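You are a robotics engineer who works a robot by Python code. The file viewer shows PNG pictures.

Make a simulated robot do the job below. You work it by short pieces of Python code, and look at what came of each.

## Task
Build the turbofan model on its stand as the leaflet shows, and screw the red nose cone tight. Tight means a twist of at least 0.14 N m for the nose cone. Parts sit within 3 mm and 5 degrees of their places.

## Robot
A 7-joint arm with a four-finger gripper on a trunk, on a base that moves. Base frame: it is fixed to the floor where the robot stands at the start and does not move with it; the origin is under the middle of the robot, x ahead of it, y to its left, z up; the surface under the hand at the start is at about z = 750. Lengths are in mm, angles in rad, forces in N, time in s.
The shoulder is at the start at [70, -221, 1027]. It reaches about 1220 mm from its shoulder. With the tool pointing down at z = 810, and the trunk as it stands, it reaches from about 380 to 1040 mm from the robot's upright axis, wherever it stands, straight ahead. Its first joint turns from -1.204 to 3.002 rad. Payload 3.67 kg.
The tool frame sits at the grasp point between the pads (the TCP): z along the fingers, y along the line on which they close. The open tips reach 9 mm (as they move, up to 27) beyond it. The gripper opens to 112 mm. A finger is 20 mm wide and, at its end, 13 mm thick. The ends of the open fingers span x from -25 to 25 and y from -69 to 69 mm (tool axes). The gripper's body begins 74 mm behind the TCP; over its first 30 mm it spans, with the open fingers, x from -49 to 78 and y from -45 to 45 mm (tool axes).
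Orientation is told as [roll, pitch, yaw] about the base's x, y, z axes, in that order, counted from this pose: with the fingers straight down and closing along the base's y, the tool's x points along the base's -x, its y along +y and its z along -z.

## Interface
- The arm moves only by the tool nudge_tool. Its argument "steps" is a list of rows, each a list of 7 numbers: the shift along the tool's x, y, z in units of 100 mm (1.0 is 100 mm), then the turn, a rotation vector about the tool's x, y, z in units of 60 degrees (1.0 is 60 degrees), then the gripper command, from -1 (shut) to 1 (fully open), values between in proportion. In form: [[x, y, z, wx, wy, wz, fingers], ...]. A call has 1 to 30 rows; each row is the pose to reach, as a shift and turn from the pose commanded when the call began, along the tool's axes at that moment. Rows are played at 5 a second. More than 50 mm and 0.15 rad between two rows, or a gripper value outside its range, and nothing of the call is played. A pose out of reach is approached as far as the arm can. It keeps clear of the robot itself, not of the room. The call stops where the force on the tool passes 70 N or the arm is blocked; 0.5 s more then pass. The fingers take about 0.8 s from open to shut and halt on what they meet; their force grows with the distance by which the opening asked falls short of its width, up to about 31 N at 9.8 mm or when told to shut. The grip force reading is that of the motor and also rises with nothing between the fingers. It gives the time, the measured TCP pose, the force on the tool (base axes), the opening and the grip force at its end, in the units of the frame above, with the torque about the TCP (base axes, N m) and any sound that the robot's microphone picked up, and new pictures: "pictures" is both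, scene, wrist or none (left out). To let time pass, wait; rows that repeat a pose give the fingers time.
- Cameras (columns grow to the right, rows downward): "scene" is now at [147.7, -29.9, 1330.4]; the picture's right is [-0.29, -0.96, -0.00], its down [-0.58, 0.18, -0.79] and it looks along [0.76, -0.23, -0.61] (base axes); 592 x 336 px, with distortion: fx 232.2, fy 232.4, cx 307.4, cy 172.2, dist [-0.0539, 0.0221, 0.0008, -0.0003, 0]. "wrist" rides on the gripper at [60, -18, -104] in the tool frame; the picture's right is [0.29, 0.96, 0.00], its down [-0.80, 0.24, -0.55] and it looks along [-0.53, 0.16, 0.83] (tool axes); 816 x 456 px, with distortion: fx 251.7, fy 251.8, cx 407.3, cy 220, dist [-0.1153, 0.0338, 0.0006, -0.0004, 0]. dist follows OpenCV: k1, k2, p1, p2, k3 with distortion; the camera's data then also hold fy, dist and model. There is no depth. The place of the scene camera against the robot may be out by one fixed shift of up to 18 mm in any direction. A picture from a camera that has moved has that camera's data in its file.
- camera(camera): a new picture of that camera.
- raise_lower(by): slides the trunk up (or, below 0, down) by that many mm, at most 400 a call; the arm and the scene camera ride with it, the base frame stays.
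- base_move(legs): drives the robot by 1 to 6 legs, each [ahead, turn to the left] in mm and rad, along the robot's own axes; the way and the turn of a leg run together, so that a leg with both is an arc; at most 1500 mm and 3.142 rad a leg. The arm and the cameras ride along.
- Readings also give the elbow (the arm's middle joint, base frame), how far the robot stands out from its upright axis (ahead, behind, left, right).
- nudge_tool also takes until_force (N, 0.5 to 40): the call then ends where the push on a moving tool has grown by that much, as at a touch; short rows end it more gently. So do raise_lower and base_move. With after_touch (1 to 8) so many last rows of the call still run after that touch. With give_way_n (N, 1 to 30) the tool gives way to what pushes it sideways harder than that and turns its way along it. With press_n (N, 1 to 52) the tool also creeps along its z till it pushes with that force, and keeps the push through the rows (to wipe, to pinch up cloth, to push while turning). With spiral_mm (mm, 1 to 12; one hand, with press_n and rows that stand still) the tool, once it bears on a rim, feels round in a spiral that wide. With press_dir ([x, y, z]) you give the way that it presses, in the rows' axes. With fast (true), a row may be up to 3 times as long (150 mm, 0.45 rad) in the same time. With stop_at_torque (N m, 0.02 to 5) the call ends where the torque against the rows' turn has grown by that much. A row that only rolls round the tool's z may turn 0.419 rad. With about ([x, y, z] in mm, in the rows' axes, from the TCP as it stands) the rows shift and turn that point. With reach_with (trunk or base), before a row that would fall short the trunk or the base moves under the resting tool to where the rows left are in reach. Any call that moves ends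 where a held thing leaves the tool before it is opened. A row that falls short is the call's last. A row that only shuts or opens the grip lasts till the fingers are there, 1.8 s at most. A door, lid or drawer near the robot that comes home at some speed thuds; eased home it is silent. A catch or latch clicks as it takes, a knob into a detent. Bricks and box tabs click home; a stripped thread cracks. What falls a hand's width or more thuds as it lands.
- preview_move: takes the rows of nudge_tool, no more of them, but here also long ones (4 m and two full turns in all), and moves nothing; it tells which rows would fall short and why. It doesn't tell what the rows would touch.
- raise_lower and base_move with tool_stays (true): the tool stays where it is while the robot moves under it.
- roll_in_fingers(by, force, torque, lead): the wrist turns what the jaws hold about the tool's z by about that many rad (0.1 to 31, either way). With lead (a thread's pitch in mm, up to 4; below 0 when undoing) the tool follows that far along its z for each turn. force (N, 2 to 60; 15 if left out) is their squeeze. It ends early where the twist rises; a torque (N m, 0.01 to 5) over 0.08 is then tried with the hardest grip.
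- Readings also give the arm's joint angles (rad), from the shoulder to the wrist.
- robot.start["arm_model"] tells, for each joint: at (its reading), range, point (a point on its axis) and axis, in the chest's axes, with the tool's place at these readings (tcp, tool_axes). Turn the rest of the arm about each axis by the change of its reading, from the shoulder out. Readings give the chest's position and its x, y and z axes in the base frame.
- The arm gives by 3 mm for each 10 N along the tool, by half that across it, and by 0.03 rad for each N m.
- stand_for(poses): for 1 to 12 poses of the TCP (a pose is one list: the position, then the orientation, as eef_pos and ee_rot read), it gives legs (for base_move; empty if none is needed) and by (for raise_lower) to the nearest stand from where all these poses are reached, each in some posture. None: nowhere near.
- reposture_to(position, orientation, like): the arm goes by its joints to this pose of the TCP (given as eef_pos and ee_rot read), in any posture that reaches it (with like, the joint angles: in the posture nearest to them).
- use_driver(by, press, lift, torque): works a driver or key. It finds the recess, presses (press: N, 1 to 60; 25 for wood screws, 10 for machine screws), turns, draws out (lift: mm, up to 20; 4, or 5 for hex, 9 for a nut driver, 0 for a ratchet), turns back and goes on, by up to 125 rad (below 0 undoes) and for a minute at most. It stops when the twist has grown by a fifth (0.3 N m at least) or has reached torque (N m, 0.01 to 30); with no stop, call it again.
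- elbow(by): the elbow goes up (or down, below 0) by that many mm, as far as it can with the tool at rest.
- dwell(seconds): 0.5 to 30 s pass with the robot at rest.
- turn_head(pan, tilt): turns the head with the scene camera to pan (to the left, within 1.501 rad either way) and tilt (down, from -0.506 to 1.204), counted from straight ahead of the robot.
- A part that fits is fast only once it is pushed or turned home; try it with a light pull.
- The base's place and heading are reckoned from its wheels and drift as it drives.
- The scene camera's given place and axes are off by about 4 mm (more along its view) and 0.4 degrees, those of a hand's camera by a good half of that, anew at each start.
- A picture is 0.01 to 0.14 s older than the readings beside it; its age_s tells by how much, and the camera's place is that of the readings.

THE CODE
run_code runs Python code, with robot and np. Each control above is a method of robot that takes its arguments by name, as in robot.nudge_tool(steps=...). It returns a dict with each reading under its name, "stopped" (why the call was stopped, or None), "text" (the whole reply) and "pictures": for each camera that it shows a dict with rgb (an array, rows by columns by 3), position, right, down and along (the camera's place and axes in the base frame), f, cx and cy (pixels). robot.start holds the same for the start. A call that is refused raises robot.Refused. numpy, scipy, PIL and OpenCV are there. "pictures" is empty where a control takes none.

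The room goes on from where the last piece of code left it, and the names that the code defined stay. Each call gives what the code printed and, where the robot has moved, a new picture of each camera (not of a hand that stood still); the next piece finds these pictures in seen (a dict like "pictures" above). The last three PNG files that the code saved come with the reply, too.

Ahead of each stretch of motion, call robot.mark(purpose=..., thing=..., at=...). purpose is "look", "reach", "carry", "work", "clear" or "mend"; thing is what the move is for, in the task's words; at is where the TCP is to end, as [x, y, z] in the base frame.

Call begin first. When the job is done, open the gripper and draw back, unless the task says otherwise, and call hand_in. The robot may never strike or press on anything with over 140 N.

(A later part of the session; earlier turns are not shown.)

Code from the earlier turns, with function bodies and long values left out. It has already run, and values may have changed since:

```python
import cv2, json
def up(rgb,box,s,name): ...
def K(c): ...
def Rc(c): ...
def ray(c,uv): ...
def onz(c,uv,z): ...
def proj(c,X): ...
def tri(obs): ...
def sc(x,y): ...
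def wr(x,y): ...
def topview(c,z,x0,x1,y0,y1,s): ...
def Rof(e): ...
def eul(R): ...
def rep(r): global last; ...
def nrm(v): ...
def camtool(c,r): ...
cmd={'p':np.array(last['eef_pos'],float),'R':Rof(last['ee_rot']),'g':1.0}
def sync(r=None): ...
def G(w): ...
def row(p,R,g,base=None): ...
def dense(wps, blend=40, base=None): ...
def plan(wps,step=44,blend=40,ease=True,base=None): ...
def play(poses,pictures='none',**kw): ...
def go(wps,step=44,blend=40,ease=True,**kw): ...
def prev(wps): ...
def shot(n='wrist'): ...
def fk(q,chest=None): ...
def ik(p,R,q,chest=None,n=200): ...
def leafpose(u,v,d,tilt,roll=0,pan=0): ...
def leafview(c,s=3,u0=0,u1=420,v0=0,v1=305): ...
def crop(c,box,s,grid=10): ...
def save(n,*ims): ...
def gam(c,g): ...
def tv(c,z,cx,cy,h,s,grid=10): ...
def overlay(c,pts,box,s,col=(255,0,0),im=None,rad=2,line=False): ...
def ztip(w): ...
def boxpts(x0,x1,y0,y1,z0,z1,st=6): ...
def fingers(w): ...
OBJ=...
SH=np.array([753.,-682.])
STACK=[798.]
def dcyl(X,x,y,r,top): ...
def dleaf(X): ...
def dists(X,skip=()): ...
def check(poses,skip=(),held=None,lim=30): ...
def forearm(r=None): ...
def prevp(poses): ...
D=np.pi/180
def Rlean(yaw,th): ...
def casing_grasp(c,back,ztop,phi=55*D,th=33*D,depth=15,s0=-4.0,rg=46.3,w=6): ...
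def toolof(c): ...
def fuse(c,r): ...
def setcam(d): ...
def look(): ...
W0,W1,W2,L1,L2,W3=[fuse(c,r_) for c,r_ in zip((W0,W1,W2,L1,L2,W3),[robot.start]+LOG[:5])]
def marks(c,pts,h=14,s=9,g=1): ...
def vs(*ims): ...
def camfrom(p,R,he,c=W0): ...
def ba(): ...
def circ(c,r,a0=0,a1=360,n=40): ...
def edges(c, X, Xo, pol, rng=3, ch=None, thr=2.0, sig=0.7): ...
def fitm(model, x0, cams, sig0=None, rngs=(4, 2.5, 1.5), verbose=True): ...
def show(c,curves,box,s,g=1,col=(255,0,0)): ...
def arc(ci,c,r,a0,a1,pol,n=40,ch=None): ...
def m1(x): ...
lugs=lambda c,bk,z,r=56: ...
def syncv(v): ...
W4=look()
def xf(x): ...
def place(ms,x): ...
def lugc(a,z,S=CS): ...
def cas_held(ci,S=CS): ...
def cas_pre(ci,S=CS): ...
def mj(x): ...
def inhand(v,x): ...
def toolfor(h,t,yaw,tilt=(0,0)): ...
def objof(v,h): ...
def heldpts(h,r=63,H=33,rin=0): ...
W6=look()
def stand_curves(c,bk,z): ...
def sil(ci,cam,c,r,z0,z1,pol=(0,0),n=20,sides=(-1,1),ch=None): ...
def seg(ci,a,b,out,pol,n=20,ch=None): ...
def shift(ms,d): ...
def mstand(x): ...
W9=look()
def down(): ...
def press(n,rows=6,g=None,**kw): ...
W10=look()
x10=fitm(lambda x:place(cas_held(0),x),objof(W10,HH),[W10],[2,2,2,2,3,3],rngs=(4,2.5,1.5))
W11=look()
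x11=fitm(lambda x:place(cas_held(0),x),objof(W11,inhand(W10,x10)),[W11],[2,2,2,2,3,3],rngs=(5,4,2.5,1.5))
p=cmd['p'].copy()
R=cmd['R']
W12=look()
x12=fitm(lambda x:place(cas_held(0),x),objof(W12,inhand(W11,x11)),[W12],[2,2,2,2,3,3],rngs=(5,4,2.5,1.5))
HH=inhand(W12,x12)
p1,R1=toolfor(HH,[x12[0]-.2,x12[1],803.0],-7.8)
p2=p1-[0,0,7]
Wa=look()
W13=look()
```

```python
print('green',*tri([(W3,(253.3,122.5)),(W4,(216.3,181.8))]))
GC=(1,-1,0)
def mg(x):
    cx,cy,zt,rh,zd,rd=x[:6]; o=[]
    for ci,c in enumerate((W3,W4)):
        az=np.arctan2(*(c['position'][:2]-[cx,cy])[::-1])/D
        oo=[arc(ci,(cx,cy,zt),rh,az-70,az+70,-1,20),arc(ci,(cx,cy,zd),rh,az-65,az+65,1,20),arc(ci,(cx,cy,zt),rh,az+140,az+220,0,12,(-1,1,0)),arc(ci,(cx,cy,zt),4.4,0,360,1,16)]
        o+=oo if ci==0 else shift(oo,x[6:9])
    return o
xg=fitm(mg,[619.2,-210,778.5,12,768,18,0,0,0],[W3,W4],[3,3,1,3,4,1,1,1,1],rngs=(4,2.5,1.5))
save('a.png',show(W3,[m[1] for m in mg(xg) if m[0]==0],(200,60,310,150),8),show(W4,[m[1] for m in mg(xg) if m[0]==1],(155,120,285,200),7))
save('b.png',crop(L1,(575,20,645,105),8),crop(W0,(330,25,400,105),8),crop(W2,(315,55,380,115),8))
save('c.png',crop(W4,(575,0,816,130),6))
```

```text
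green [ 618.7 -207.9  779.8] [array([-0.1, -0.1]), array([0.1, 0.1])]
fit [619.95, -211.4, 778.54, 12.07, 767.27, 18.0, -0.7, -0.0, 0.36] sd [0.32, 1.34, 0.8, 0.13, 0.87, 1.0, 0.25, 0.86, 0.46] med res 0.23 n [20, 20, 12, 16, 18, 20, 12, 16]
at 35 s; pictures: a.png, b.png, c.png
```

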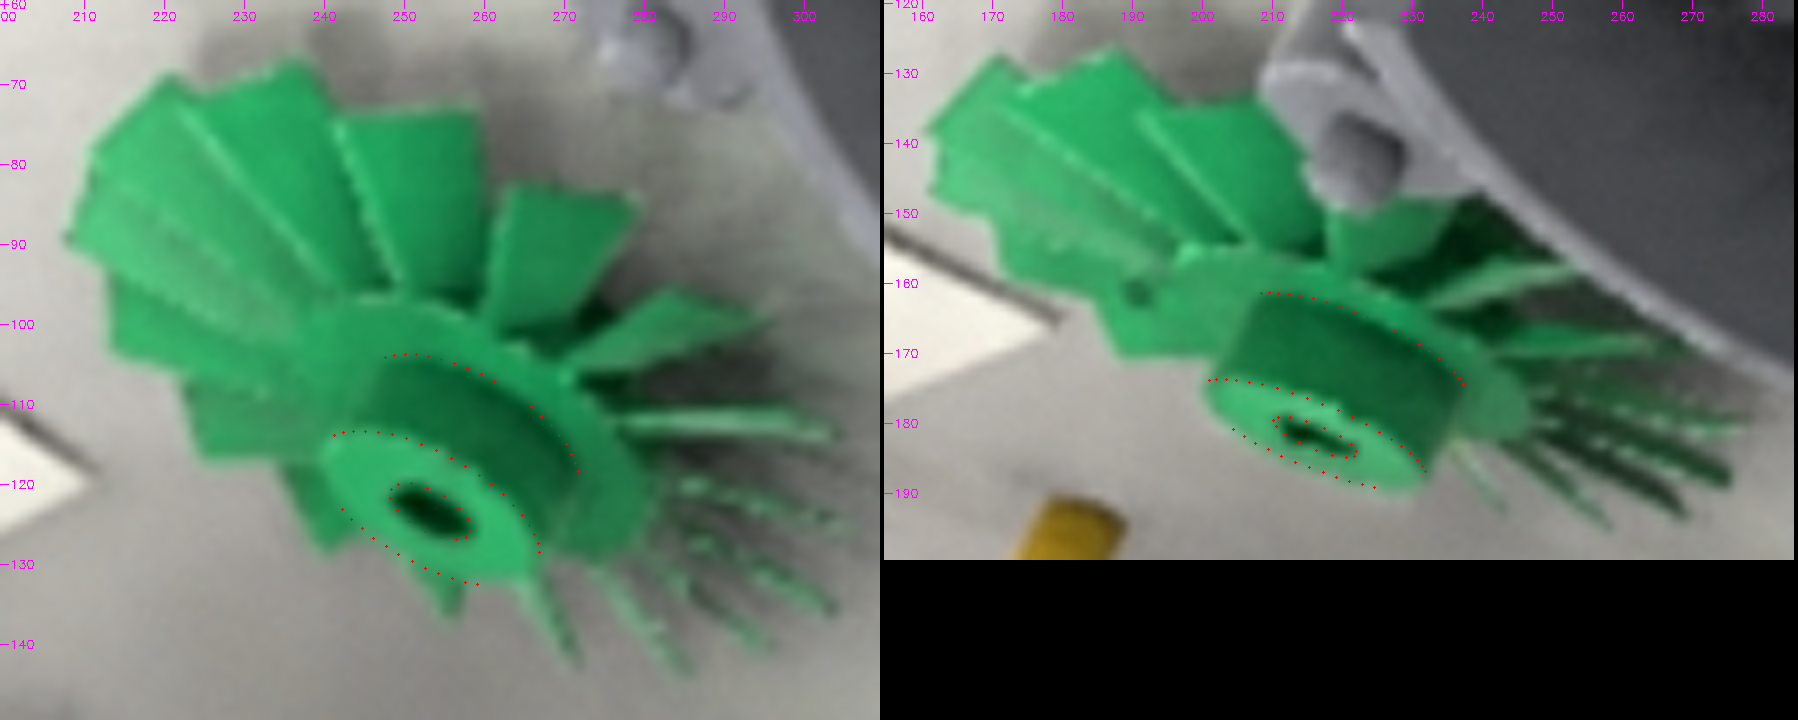

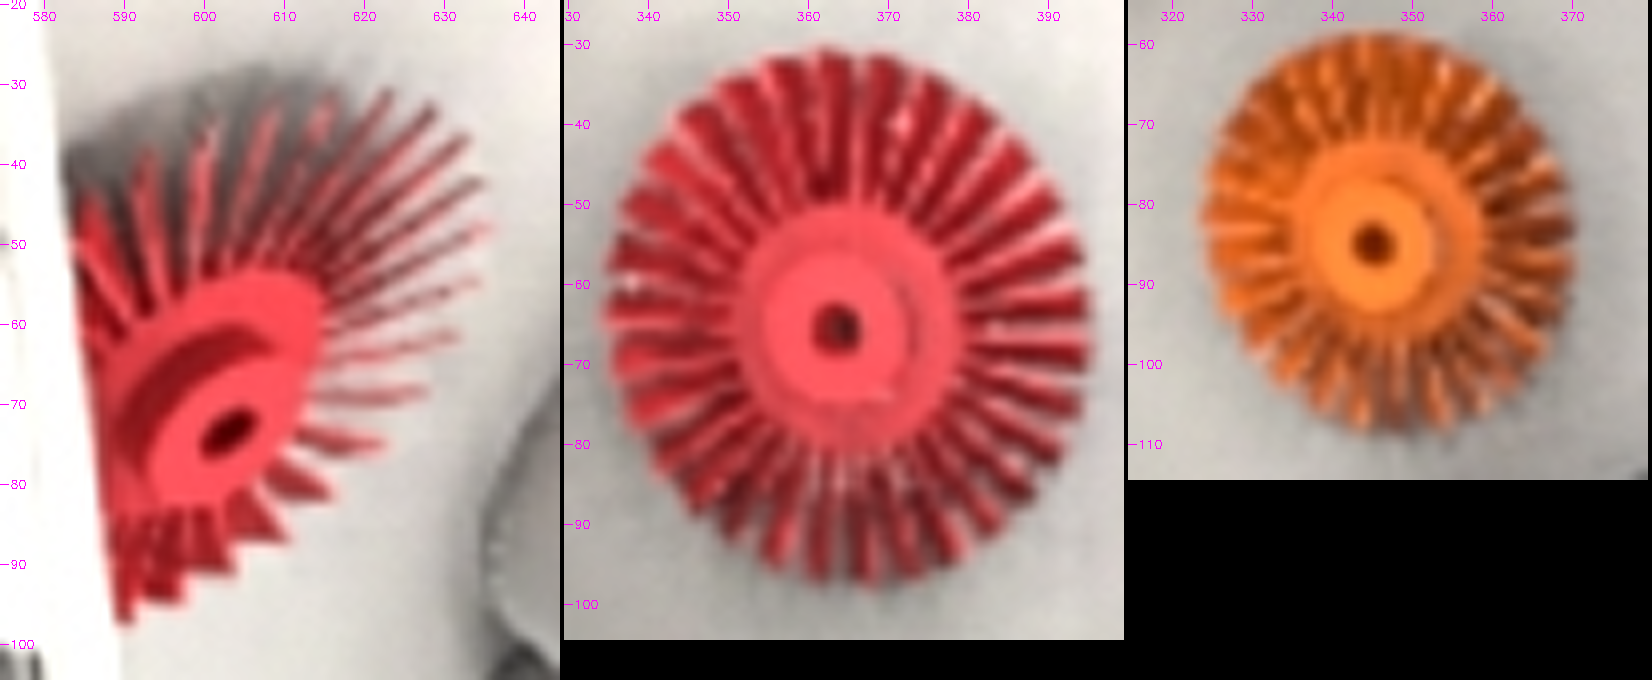

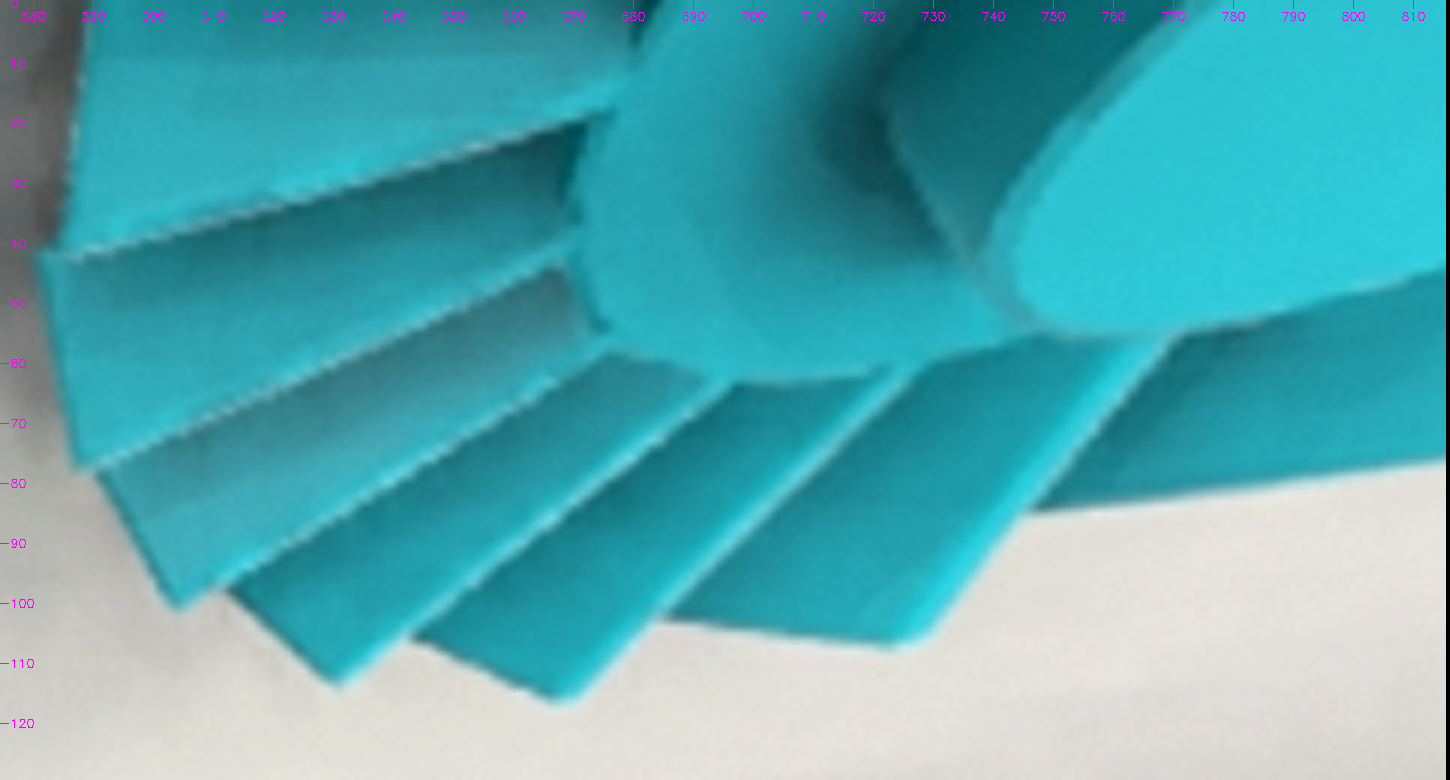

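```python
def ztip(w): return 27-18*((w-26)/86)**2
THR=42*D
def hub_grasp(c,ztop,yaw,th=THR,depth=8.,w=24,s=0):
    R=Rlean(yaw,th); e=np.array([-np.cos(yaw),-np.sin(yaw),0])
    corner=np.array([c[0],c[1],ztop-depth])+e*s
    return corner-R@np.array([25,0,ztip(w)]),R
print('red',*tri([(L1,(602.8,73.5)),(W0,(363.6,65.7)),(W1,(379,63.4))]))
STACK[0]=832.; SH[:]=[757.8,-683]; SHTOP=1037
pg,Rg=hub_grasp((485,-208.3),778.5,-.65)
pre=pg+[0,0,45]
p=cmd['p']
path=plan([(p+[0,0,45],None,G(18),15),(p+[-25,80,110],None,G(25),60),((720,-250,1000),Rlean(-.7,38*D),G(40),120),(pre+[40,40,60],Rg,G(44),60),(pre,Rg,G(44))])
check(path[1:],lim=60);prevp(path);check([(pg,Rg,G(44))],lim=60)
```

```text
red [ 485.1 -208.3  777. ] [array([ 0.4, -0.5]), array([-0.2,  0.2]), array([-0.1,  0.1])]
clear: {'leaf': (34, 17.0), 'shaft': (19, 0.0), 'stack': (39, 0.0), 'red': (36, 17.0), 'whiteL': (54, 17.0)} wrist-shoulder 390 714 rows 18
every row is in reach
clear: {'leaf': (36, 0.0), 'table': (21, 0.0), 'red': (-9, 0.0), 'green': (48, 0.0), 'whiteL': (26, 0.0), 'p1': (42, 0.0)} wrist-shoulder 418 418 rows 1
at 35 s; pictures: scene, wrist
```

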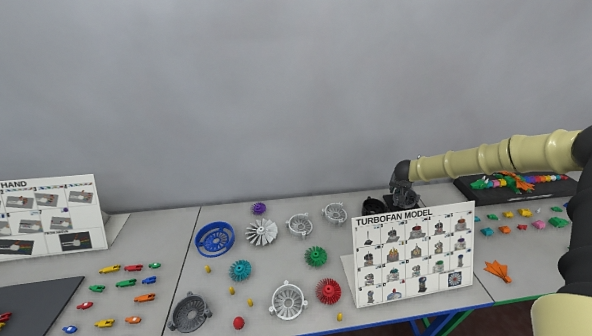

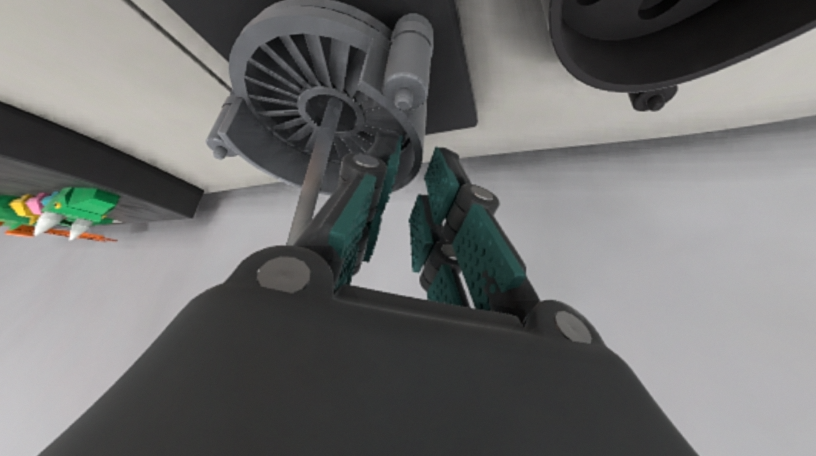

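```python
robot.mark(purpose='reach',thing='red rotor',at=pg.tolist())
r=play(path)
Wr=look();print(forearm(),Wr['tp']-pre)
def m_hub(cam,x,ci=0,ch=None,full=True):
    cx,cy,zt,zd=x[:4]; az=np.arctan2(*(cam['position'][:2]-[cx,cy])[::-1])/D
    return [arc(ci,(cx,cy,zt),12,az-70,az+70,-1,20,ch),arc(ci,(cx,cy,zd),12,az-65,az+65,1,20,ch),arc(ci,(cx,cy,zt),4.4,0,360,1,20,ch)]
save('a.png',show(Wr,[m[1] for m in m_hub(Wr,[485.1,-208.3,778,768])],(300,0,540,170),7))
```

```text
t 39.5 pos [485.8, -209.2, 854.1] rot [0.01, -0.731, -0.654] F [0.0, -0.1, 0.1] T [0.0, -0.02, 0.01] w 44.1 gf 0.0 stop None
   q [1.82, 0.485, 0.592, 2.498, -2.449, -1.597, 2.857] elbow [532.7, -444.2, 1331.1] chest z 1245.8
    {"joints allow a turn about the tool's z of": [0.873, -2.793]}
(126, 390) [ 0.2 -0.5  1.8]
at 39 s; pictures: scene, wrist, a.png
```

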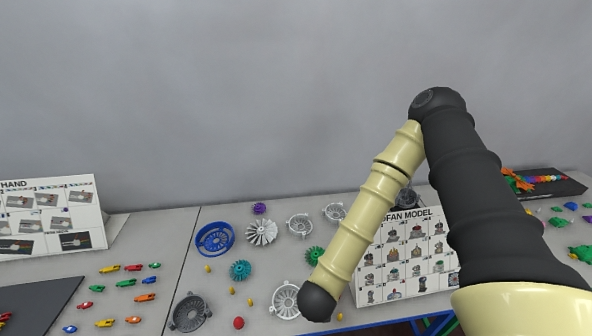

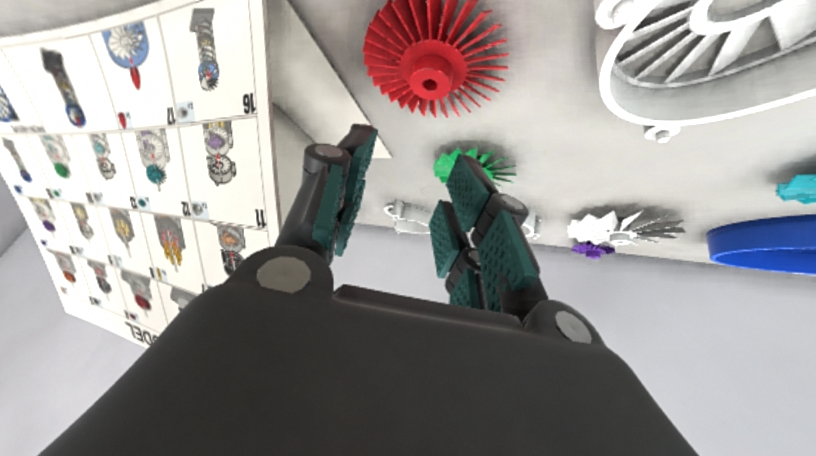

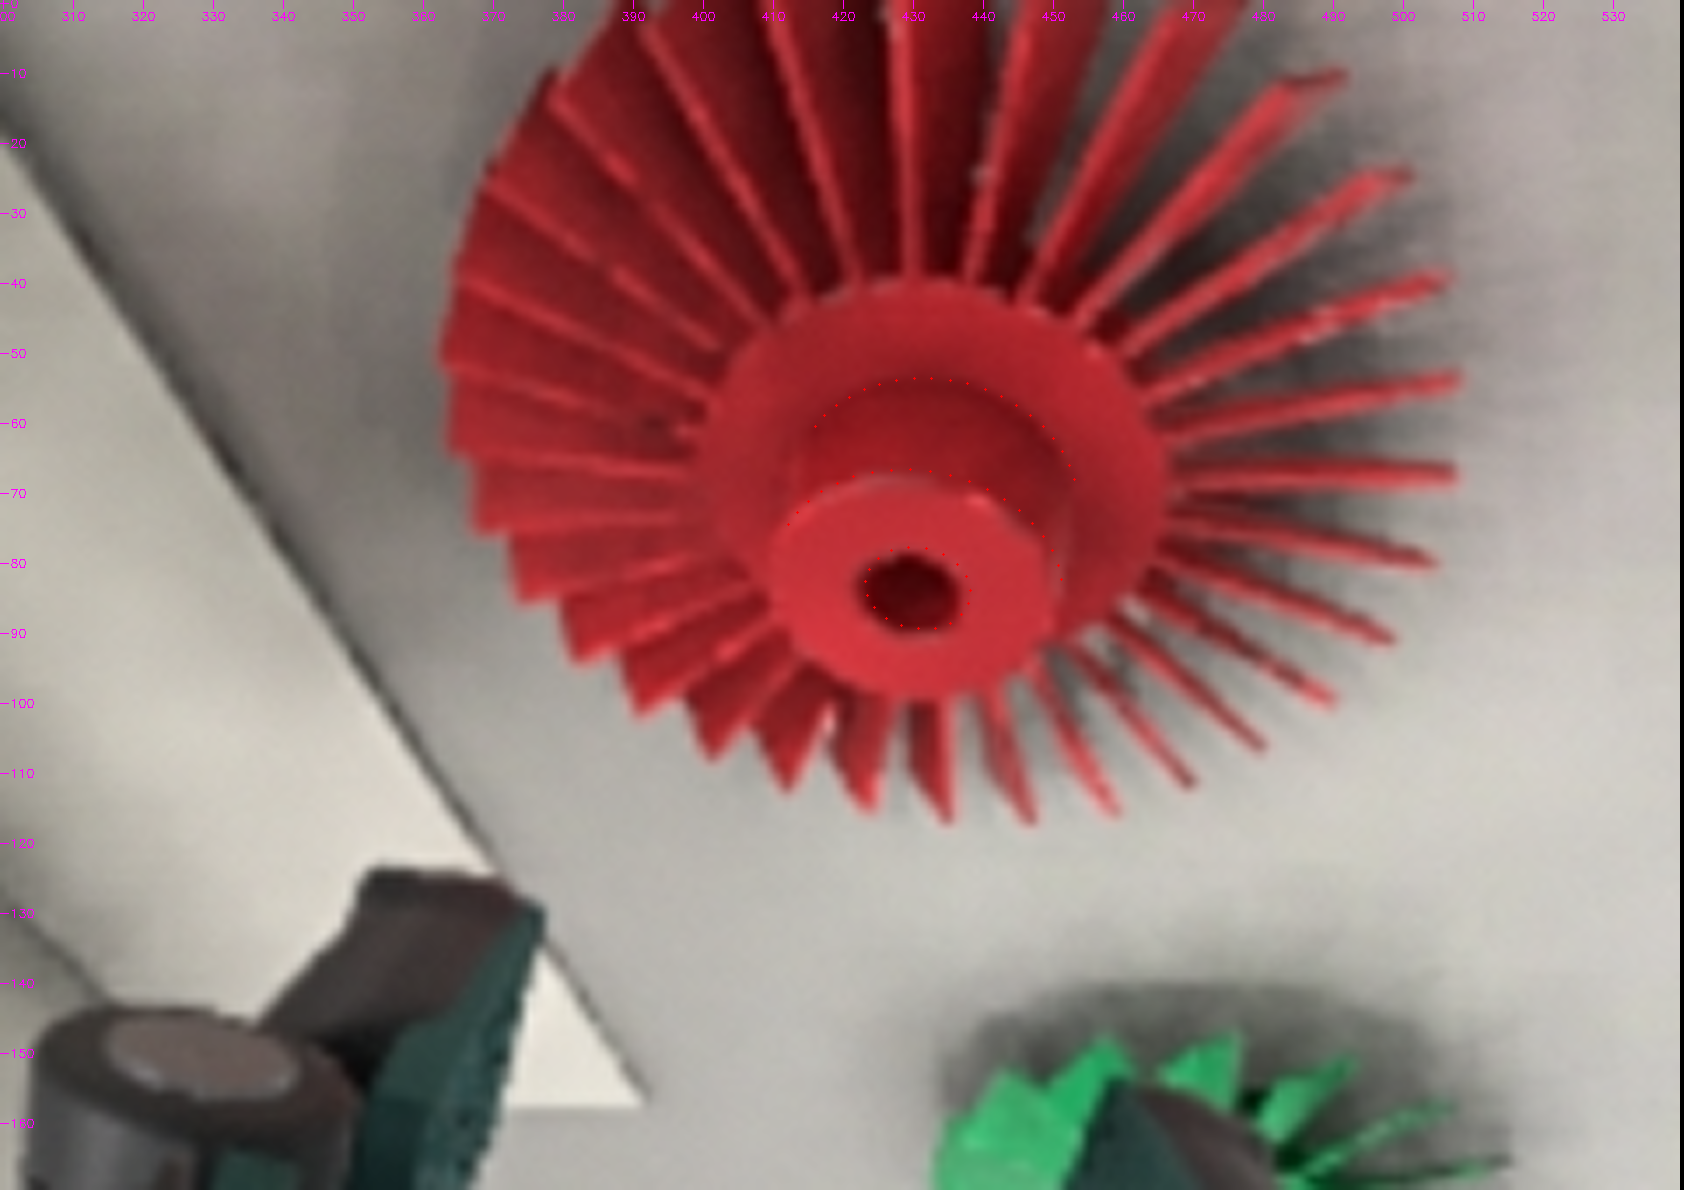

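```python
def rotor_m(cam,x,S,ci=0,held=False):
    # x: hub-top centre xyz, tiltx, tilty ; local frame z=0 at hub top
    az=np.arctan2(*(cam['position'][:2]-x[:2])[::-1])/D; ch=S.get('ch'); w=50 if held else 70
    o=[arc(ci,(0,0,-.25),11.8,az-w,az+w,-1,20,ch),arc(ci,(0,0,-S['hh']),12,az-w,az+w,1,20,ch),arc(ci,(0,0,0),4.35,0,360,1,24,ch),arc(ci,(0,0,-S['hh']),S['rd'],az-(w+20),az+(w+20),-1,40,ch)]
    if not held: o.append(arc(ci,(0,0,0),11.8,az+130,az+230,0,14,ch))
    return place(o,[x[0],x[1],x[2],0,x[3],x[4]])
RS=dict(hh=10.5,rd=20.5,ch=(1,0,0))
def f(x): RS_=dict(RS,hh=x[3],rd=x[4]); return rotor_m(Wr,np.r_[x[:3],0,0],RS_)
xr=fitm(f,[485.1,-208.3,778.5,10.5,20.5],[Wr],[3,3,1,2,3]);RS.update(hh=xr[3],rd=xr[4])
save('a.png',show(Wr,[m[1] for m in f(xr)],(380,20,490,120),7))
syncv(Wr)
pg,Rg=hub_grasp(xr[:2],xr[2],-.65,depth=8.5)
robot.mark(purpose='reach',thing='red rotor',at=pg.tolist())
r=play(plan([(pg+[0,0,15],Rg,G(42),5),(pg,Rg,G(36))],step=18)+[(pg,Rg,-1)])
Wr2=look();print(Wr2['tp']-pg)
xr2=fitm(lambda x:rotor_m(Wr2,x,RS,held=True),np.r_[xr[:3],0,0],[Wr2],[3,3,3,2,2],rngs=(5,3,2,1.5))
save('b.png',show(Wr2,[m[1] for m in rotor_m(Wr2,xr2,RS,held=True)],(300,20,540,220),7))
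```

```text
fit [484.5, -208.61, 779.33, 11.41, 20.04] sd [0.42, 0.22, 0.47, 0.14, 0.08] med res 0.24 n [20, 20, 24, 40, 14]
t 41.6 pos [485.0, -207.4, 807.0] rot [0.002, -0.733, -0.651] F [-0.8, -0.3, 4.9] T [0.03, -0.04, -0.03] w 23.9 gf 31.3 stop None
   q [1.733, 0.452, 0.564, 2.436, -2.503, -1.6, 2.892] elbow [543.4, -430.2, 1290.1] chest z 1245.9
    {"joints allow a turn about the tool's z of": [0.698, -6.283]}
[-0.3  0.8  0.1]
fit [484.25, -208.35, 779.1, -3.55, -1.53] sd [0.28, 0.17, 0.23, 0.67, 0.47] med res 0.24 n [10, 20, 24, 38]
at 42 s; pictures: scene, wrist, a.png, b.png
```

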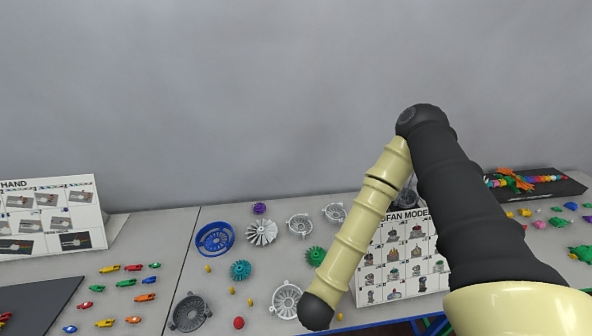

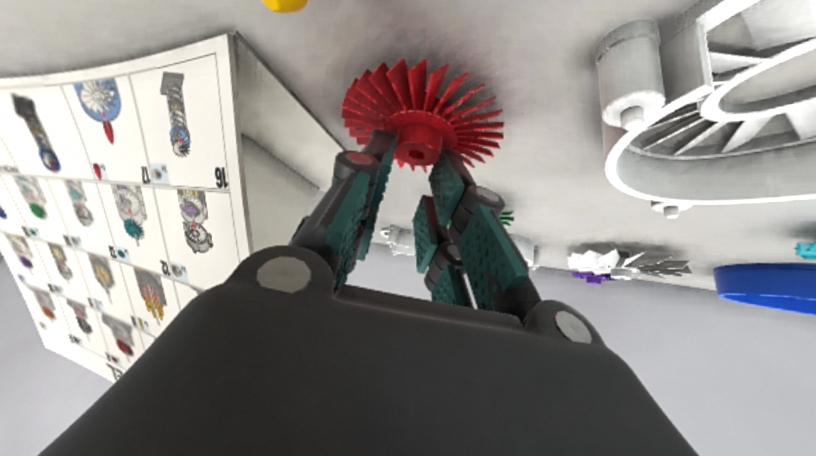

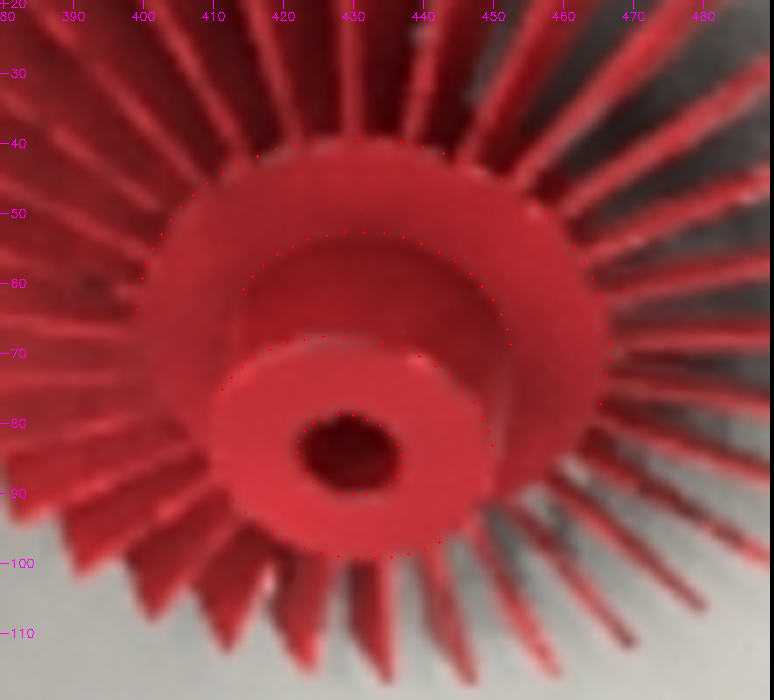

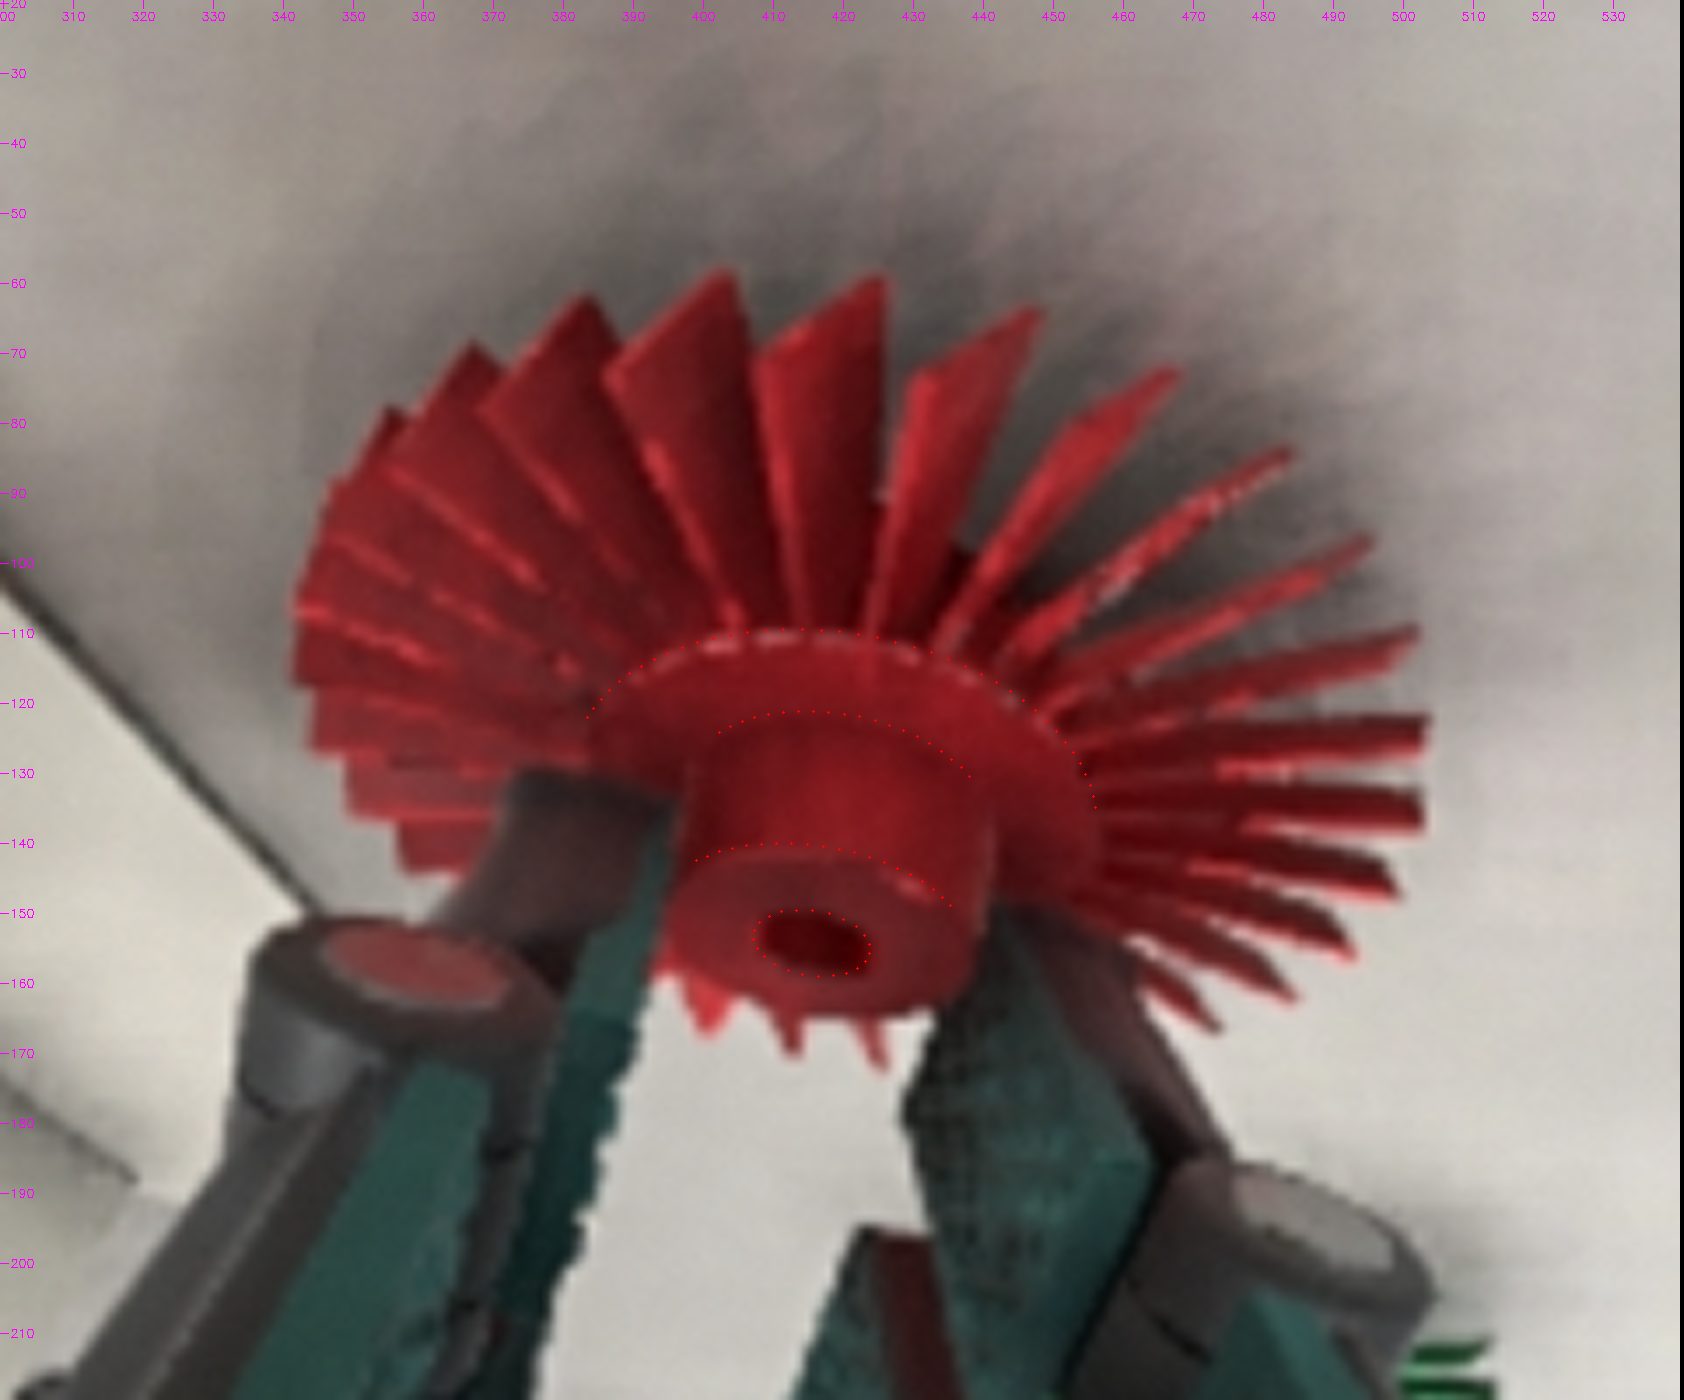

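```python
del OBJ['red']
xr2=fitm(lambda x:rotor_m(Wr2,np.r_[x,0,0],RS,held=True),xr[:3],[Wr2],[3,3,.7],rngs=(3,2,1.5))
def hub_inhand(v,top,tilt=(0,0)):
    yaw=eul(v['tR'])[2]/D; return inhand(v,[*top,yaw,*tilt])
HH=hub_inhand(Wr2,xr2);print(HH[1])
def rotpts(h,r=44): return np.vstack([circ((0,0,-11),r),circ((0,0,-21),r),circ((0,0,-28),12)])@h[0].T+h[1]
syncv(Wr2); cmd['p']-=[0,0,2]
YR=-1.15/D
pa,Ra=toolfor(HH,[*SH,1037+35+28],YR)
path=plan([(cmd['p']+[5,10,70],None,-1,40),((660,-170,1040),Rlean(-.8,THR),-1,120),(pa+[0,120,25],Ra,-1,80),(pa,Ra,-1)])
check(path[2:],held=rotpts(HH),lim=60);prevp(path)
pe=toolfor(HH,[*SH,828],YR)[0];check([(pe,Ra,G(24))],lim=80)
q,e,pts=ik(pe,Ra,[2.0,1.06,.48,1.62,-2.18,-.72,1.73]);print(q,e,pts[3],dleaf(np.linspace(pts[3],pts[5],30)).min()-48)
```

```text
fit [483.17, -207.53, 779.83] sd [0.24, 0.16, 0.21] med res 0.22 n [10, 20, 24, 34]
[19.8 -0.4 19.7]
clear: {'leaf': (58, 0.0), 'shaft': (36, 17.0)} wrist-shoulder 398 710 rows 18
every row is in reach
clear: {'table': (69, 0.0), 'shaft': (7, 0.0), 'stack': (-13, 0.0), 'black': (67, 0.0)} wrist-shoulder 744 744 rows 1
[ 2.   1.   0.5  1.6 -2.2 -1.   2.1] 0.10660176785566967 [ 343.5 -656.9 1327.9] 65.71935022560639
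at 42 s; pictures: scene, wrist
```

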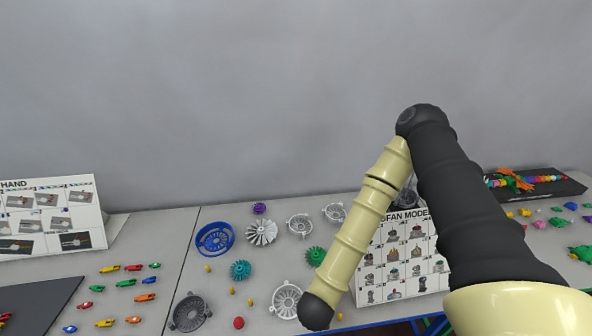

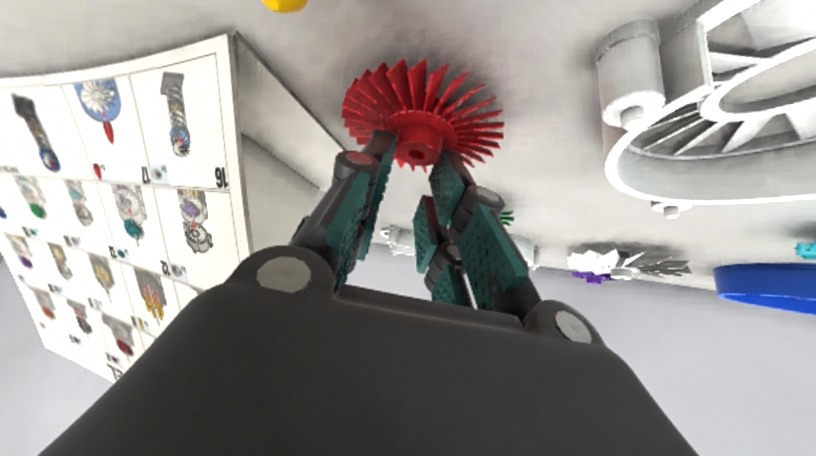

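```python
HH=hub_inhand(Wr2,[483.9,-208.1,779.3]); SH[:]=[758.3,-682.9]
pa,Ra=toolfor(HH,[*SH,1036+35+28],YR)
path=plan([(cmd['p']+[5,10,70],None,-1,40),((660,-170,1040),Rlean(-.8,THR),-1,120),(pa+[0,120,25],Ra,-1,80),(pa,Ra,-1)])
robot.mark(purpose='carry',thing='red rotor',at=pa.tolist())
r=play(path)
Wr3=look();print(forearm(),objof(Wr3,HH))
print(onz(W6,[(320.3,153.8)],1035),onz(W2,[(371.6,246.3)],1035))
save('a.png',show(Wr3,[m[1] for m in rotor_m(Wr3,objof(Wr3,HH)[[0,1,2,4,5]],RS,held=True)]+[circ((*SH,1035),4,n=16)],(320,0,520,180),8))
a=Wr2['rgb'].astype(float);b=Wr3['rgb'].astype(float)
ma=((a[...,0]-a[...,1])>40);mb=((b[...,0]-b[...,1])>40)
save('b.png',cv2.resize((np.dstack([ma,mb,mb])*255).astype(np.uint8)[40:190,320:520],None,fx=5,fy=5,interpolation=0))
```

```text
t 46.6 pos [759.3, -684.5, 1128.8] rot [0.002, -0.736, -1.152] F [-0.1, -0.1, 0.0] T [0.0, 0.0, 0.0] w 23.9 gf 31.1 stop None
   q [2.436, 1.126, 0.527, 1.717, -2.023, -1.342, 1.712] elbow [247.6, -682.5, 1410.1] chest z 1245.7
    {"joints allow a turn about the tool's z of": [1.396, -4.887]}
(256, 246) [ 758.2 -684.6 1100.8  -66.    -0.2   -0. ]
[ 759.7 -684.  1035. ] [ 758.  -683.3 1035. ]
at 47 s; pictures: scene, wrist, a.png, b.png
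```

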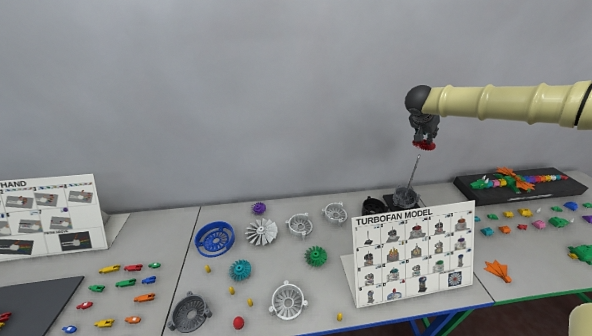

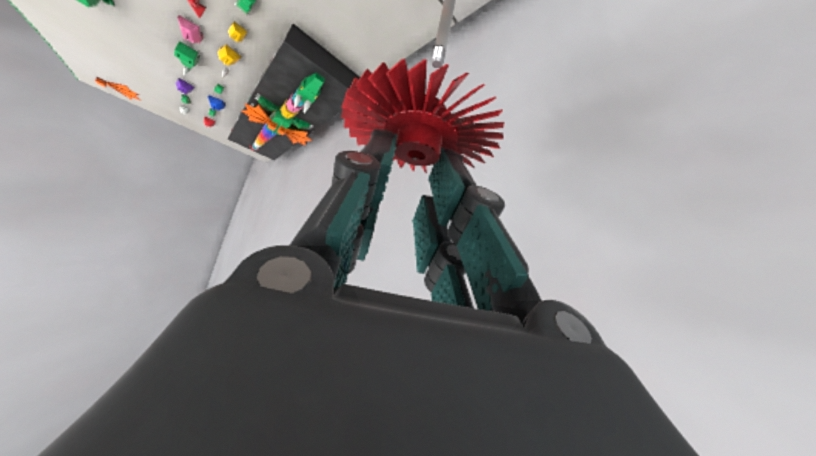

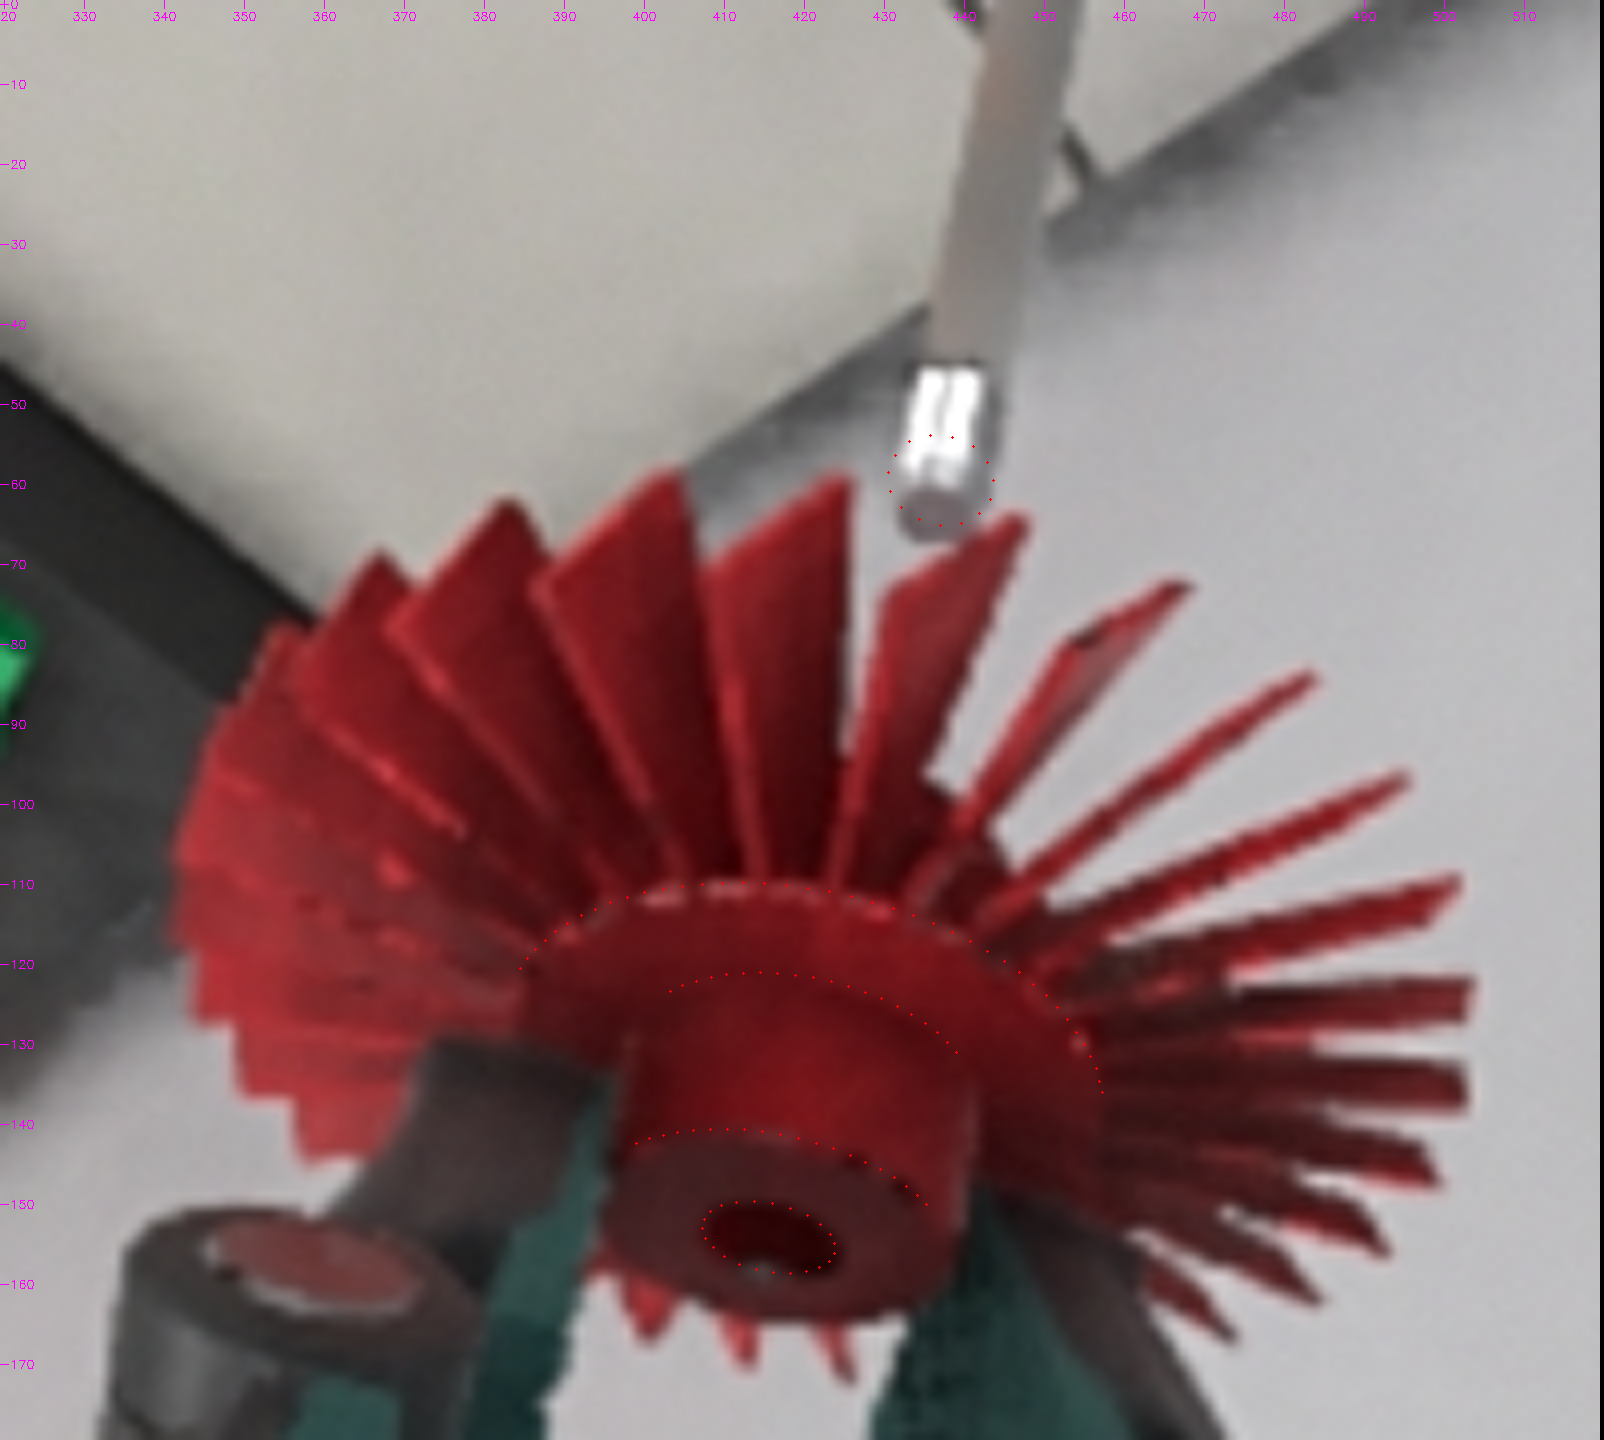

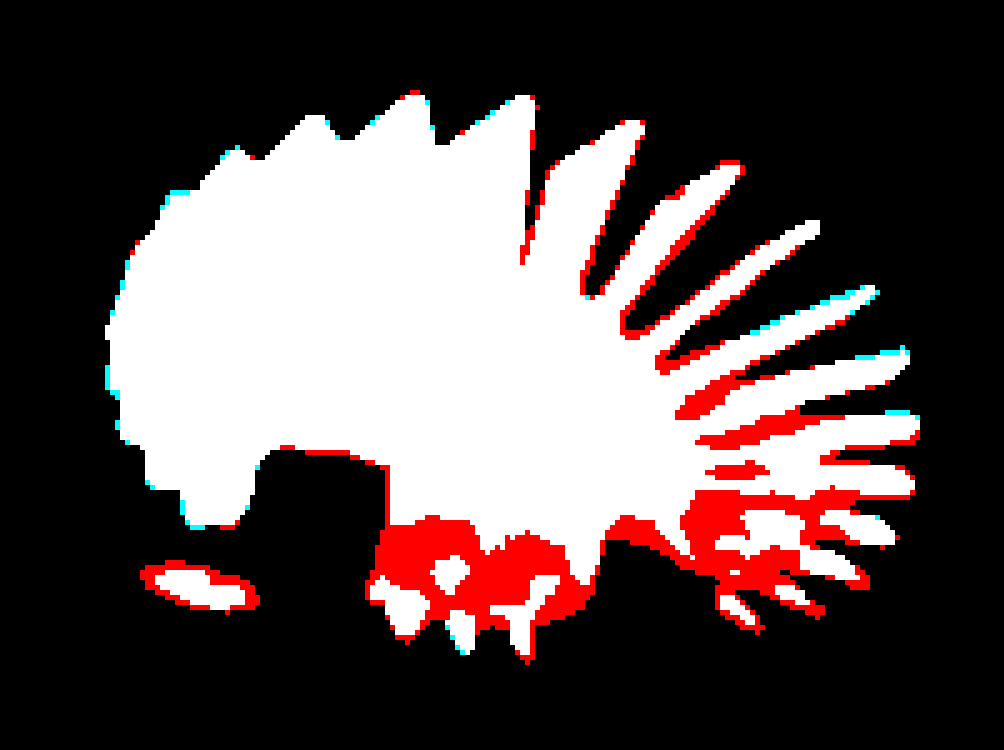

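```python
save('a.png',marks(W6,[(320.3,154.5)],12,20),marks(W2,[(371.6,246.3)],12,20),marks(Wr3,[(436.3,63.7)],12,20))
print(tri([(W6,(320.3,154.5)),(W2,(371.6,246.3)),(Wr3,(436.3,63.7))]))
for z in (1035,1036,1037,1038): print(z,onz(W6,[(320.3,154.5)],z),onz(W2,[(371.6,246.3)],z),onz(Wr3,[(436.3,63.7)],z))
print(Wr3['tp'],toolof(Wr3['raw'])[0],last['eef_pos'],cmd['p'])
```

```text
(array([ 759.1, -683.9, 1035.4]), [array([-1. , -0.7]), array([0. , 1.3]), array([ 0.5, -1.8])])
1035 [ 760.1 -684.5 1035. ] [ 758.  -683.3 1035. ] [ 760.  -685.4 1035. ]
1036 [ 759.2 -683.1 1036. ] [ 757.4 -682.7 1036. ] [ 759.5 -684.7 1036. ]
1037 [ 758.3 -681.7 1037. ] [ 756.7 -682.1 1037. ] [ 759.  -683.9 1037. ]
1038 [ 757.4 -680.3 1038. ] [ 756.1 -681.6 1038. ] [ 758.5 -683.2 1038. ]
[ 758.8 -684.9 1129.2] [ 758.2 -685.2 1129.6] [759.3, -684.5, 1128.8] [ 758.9 -683.2 1127.4]
at 47 s; pictures: a.png
```

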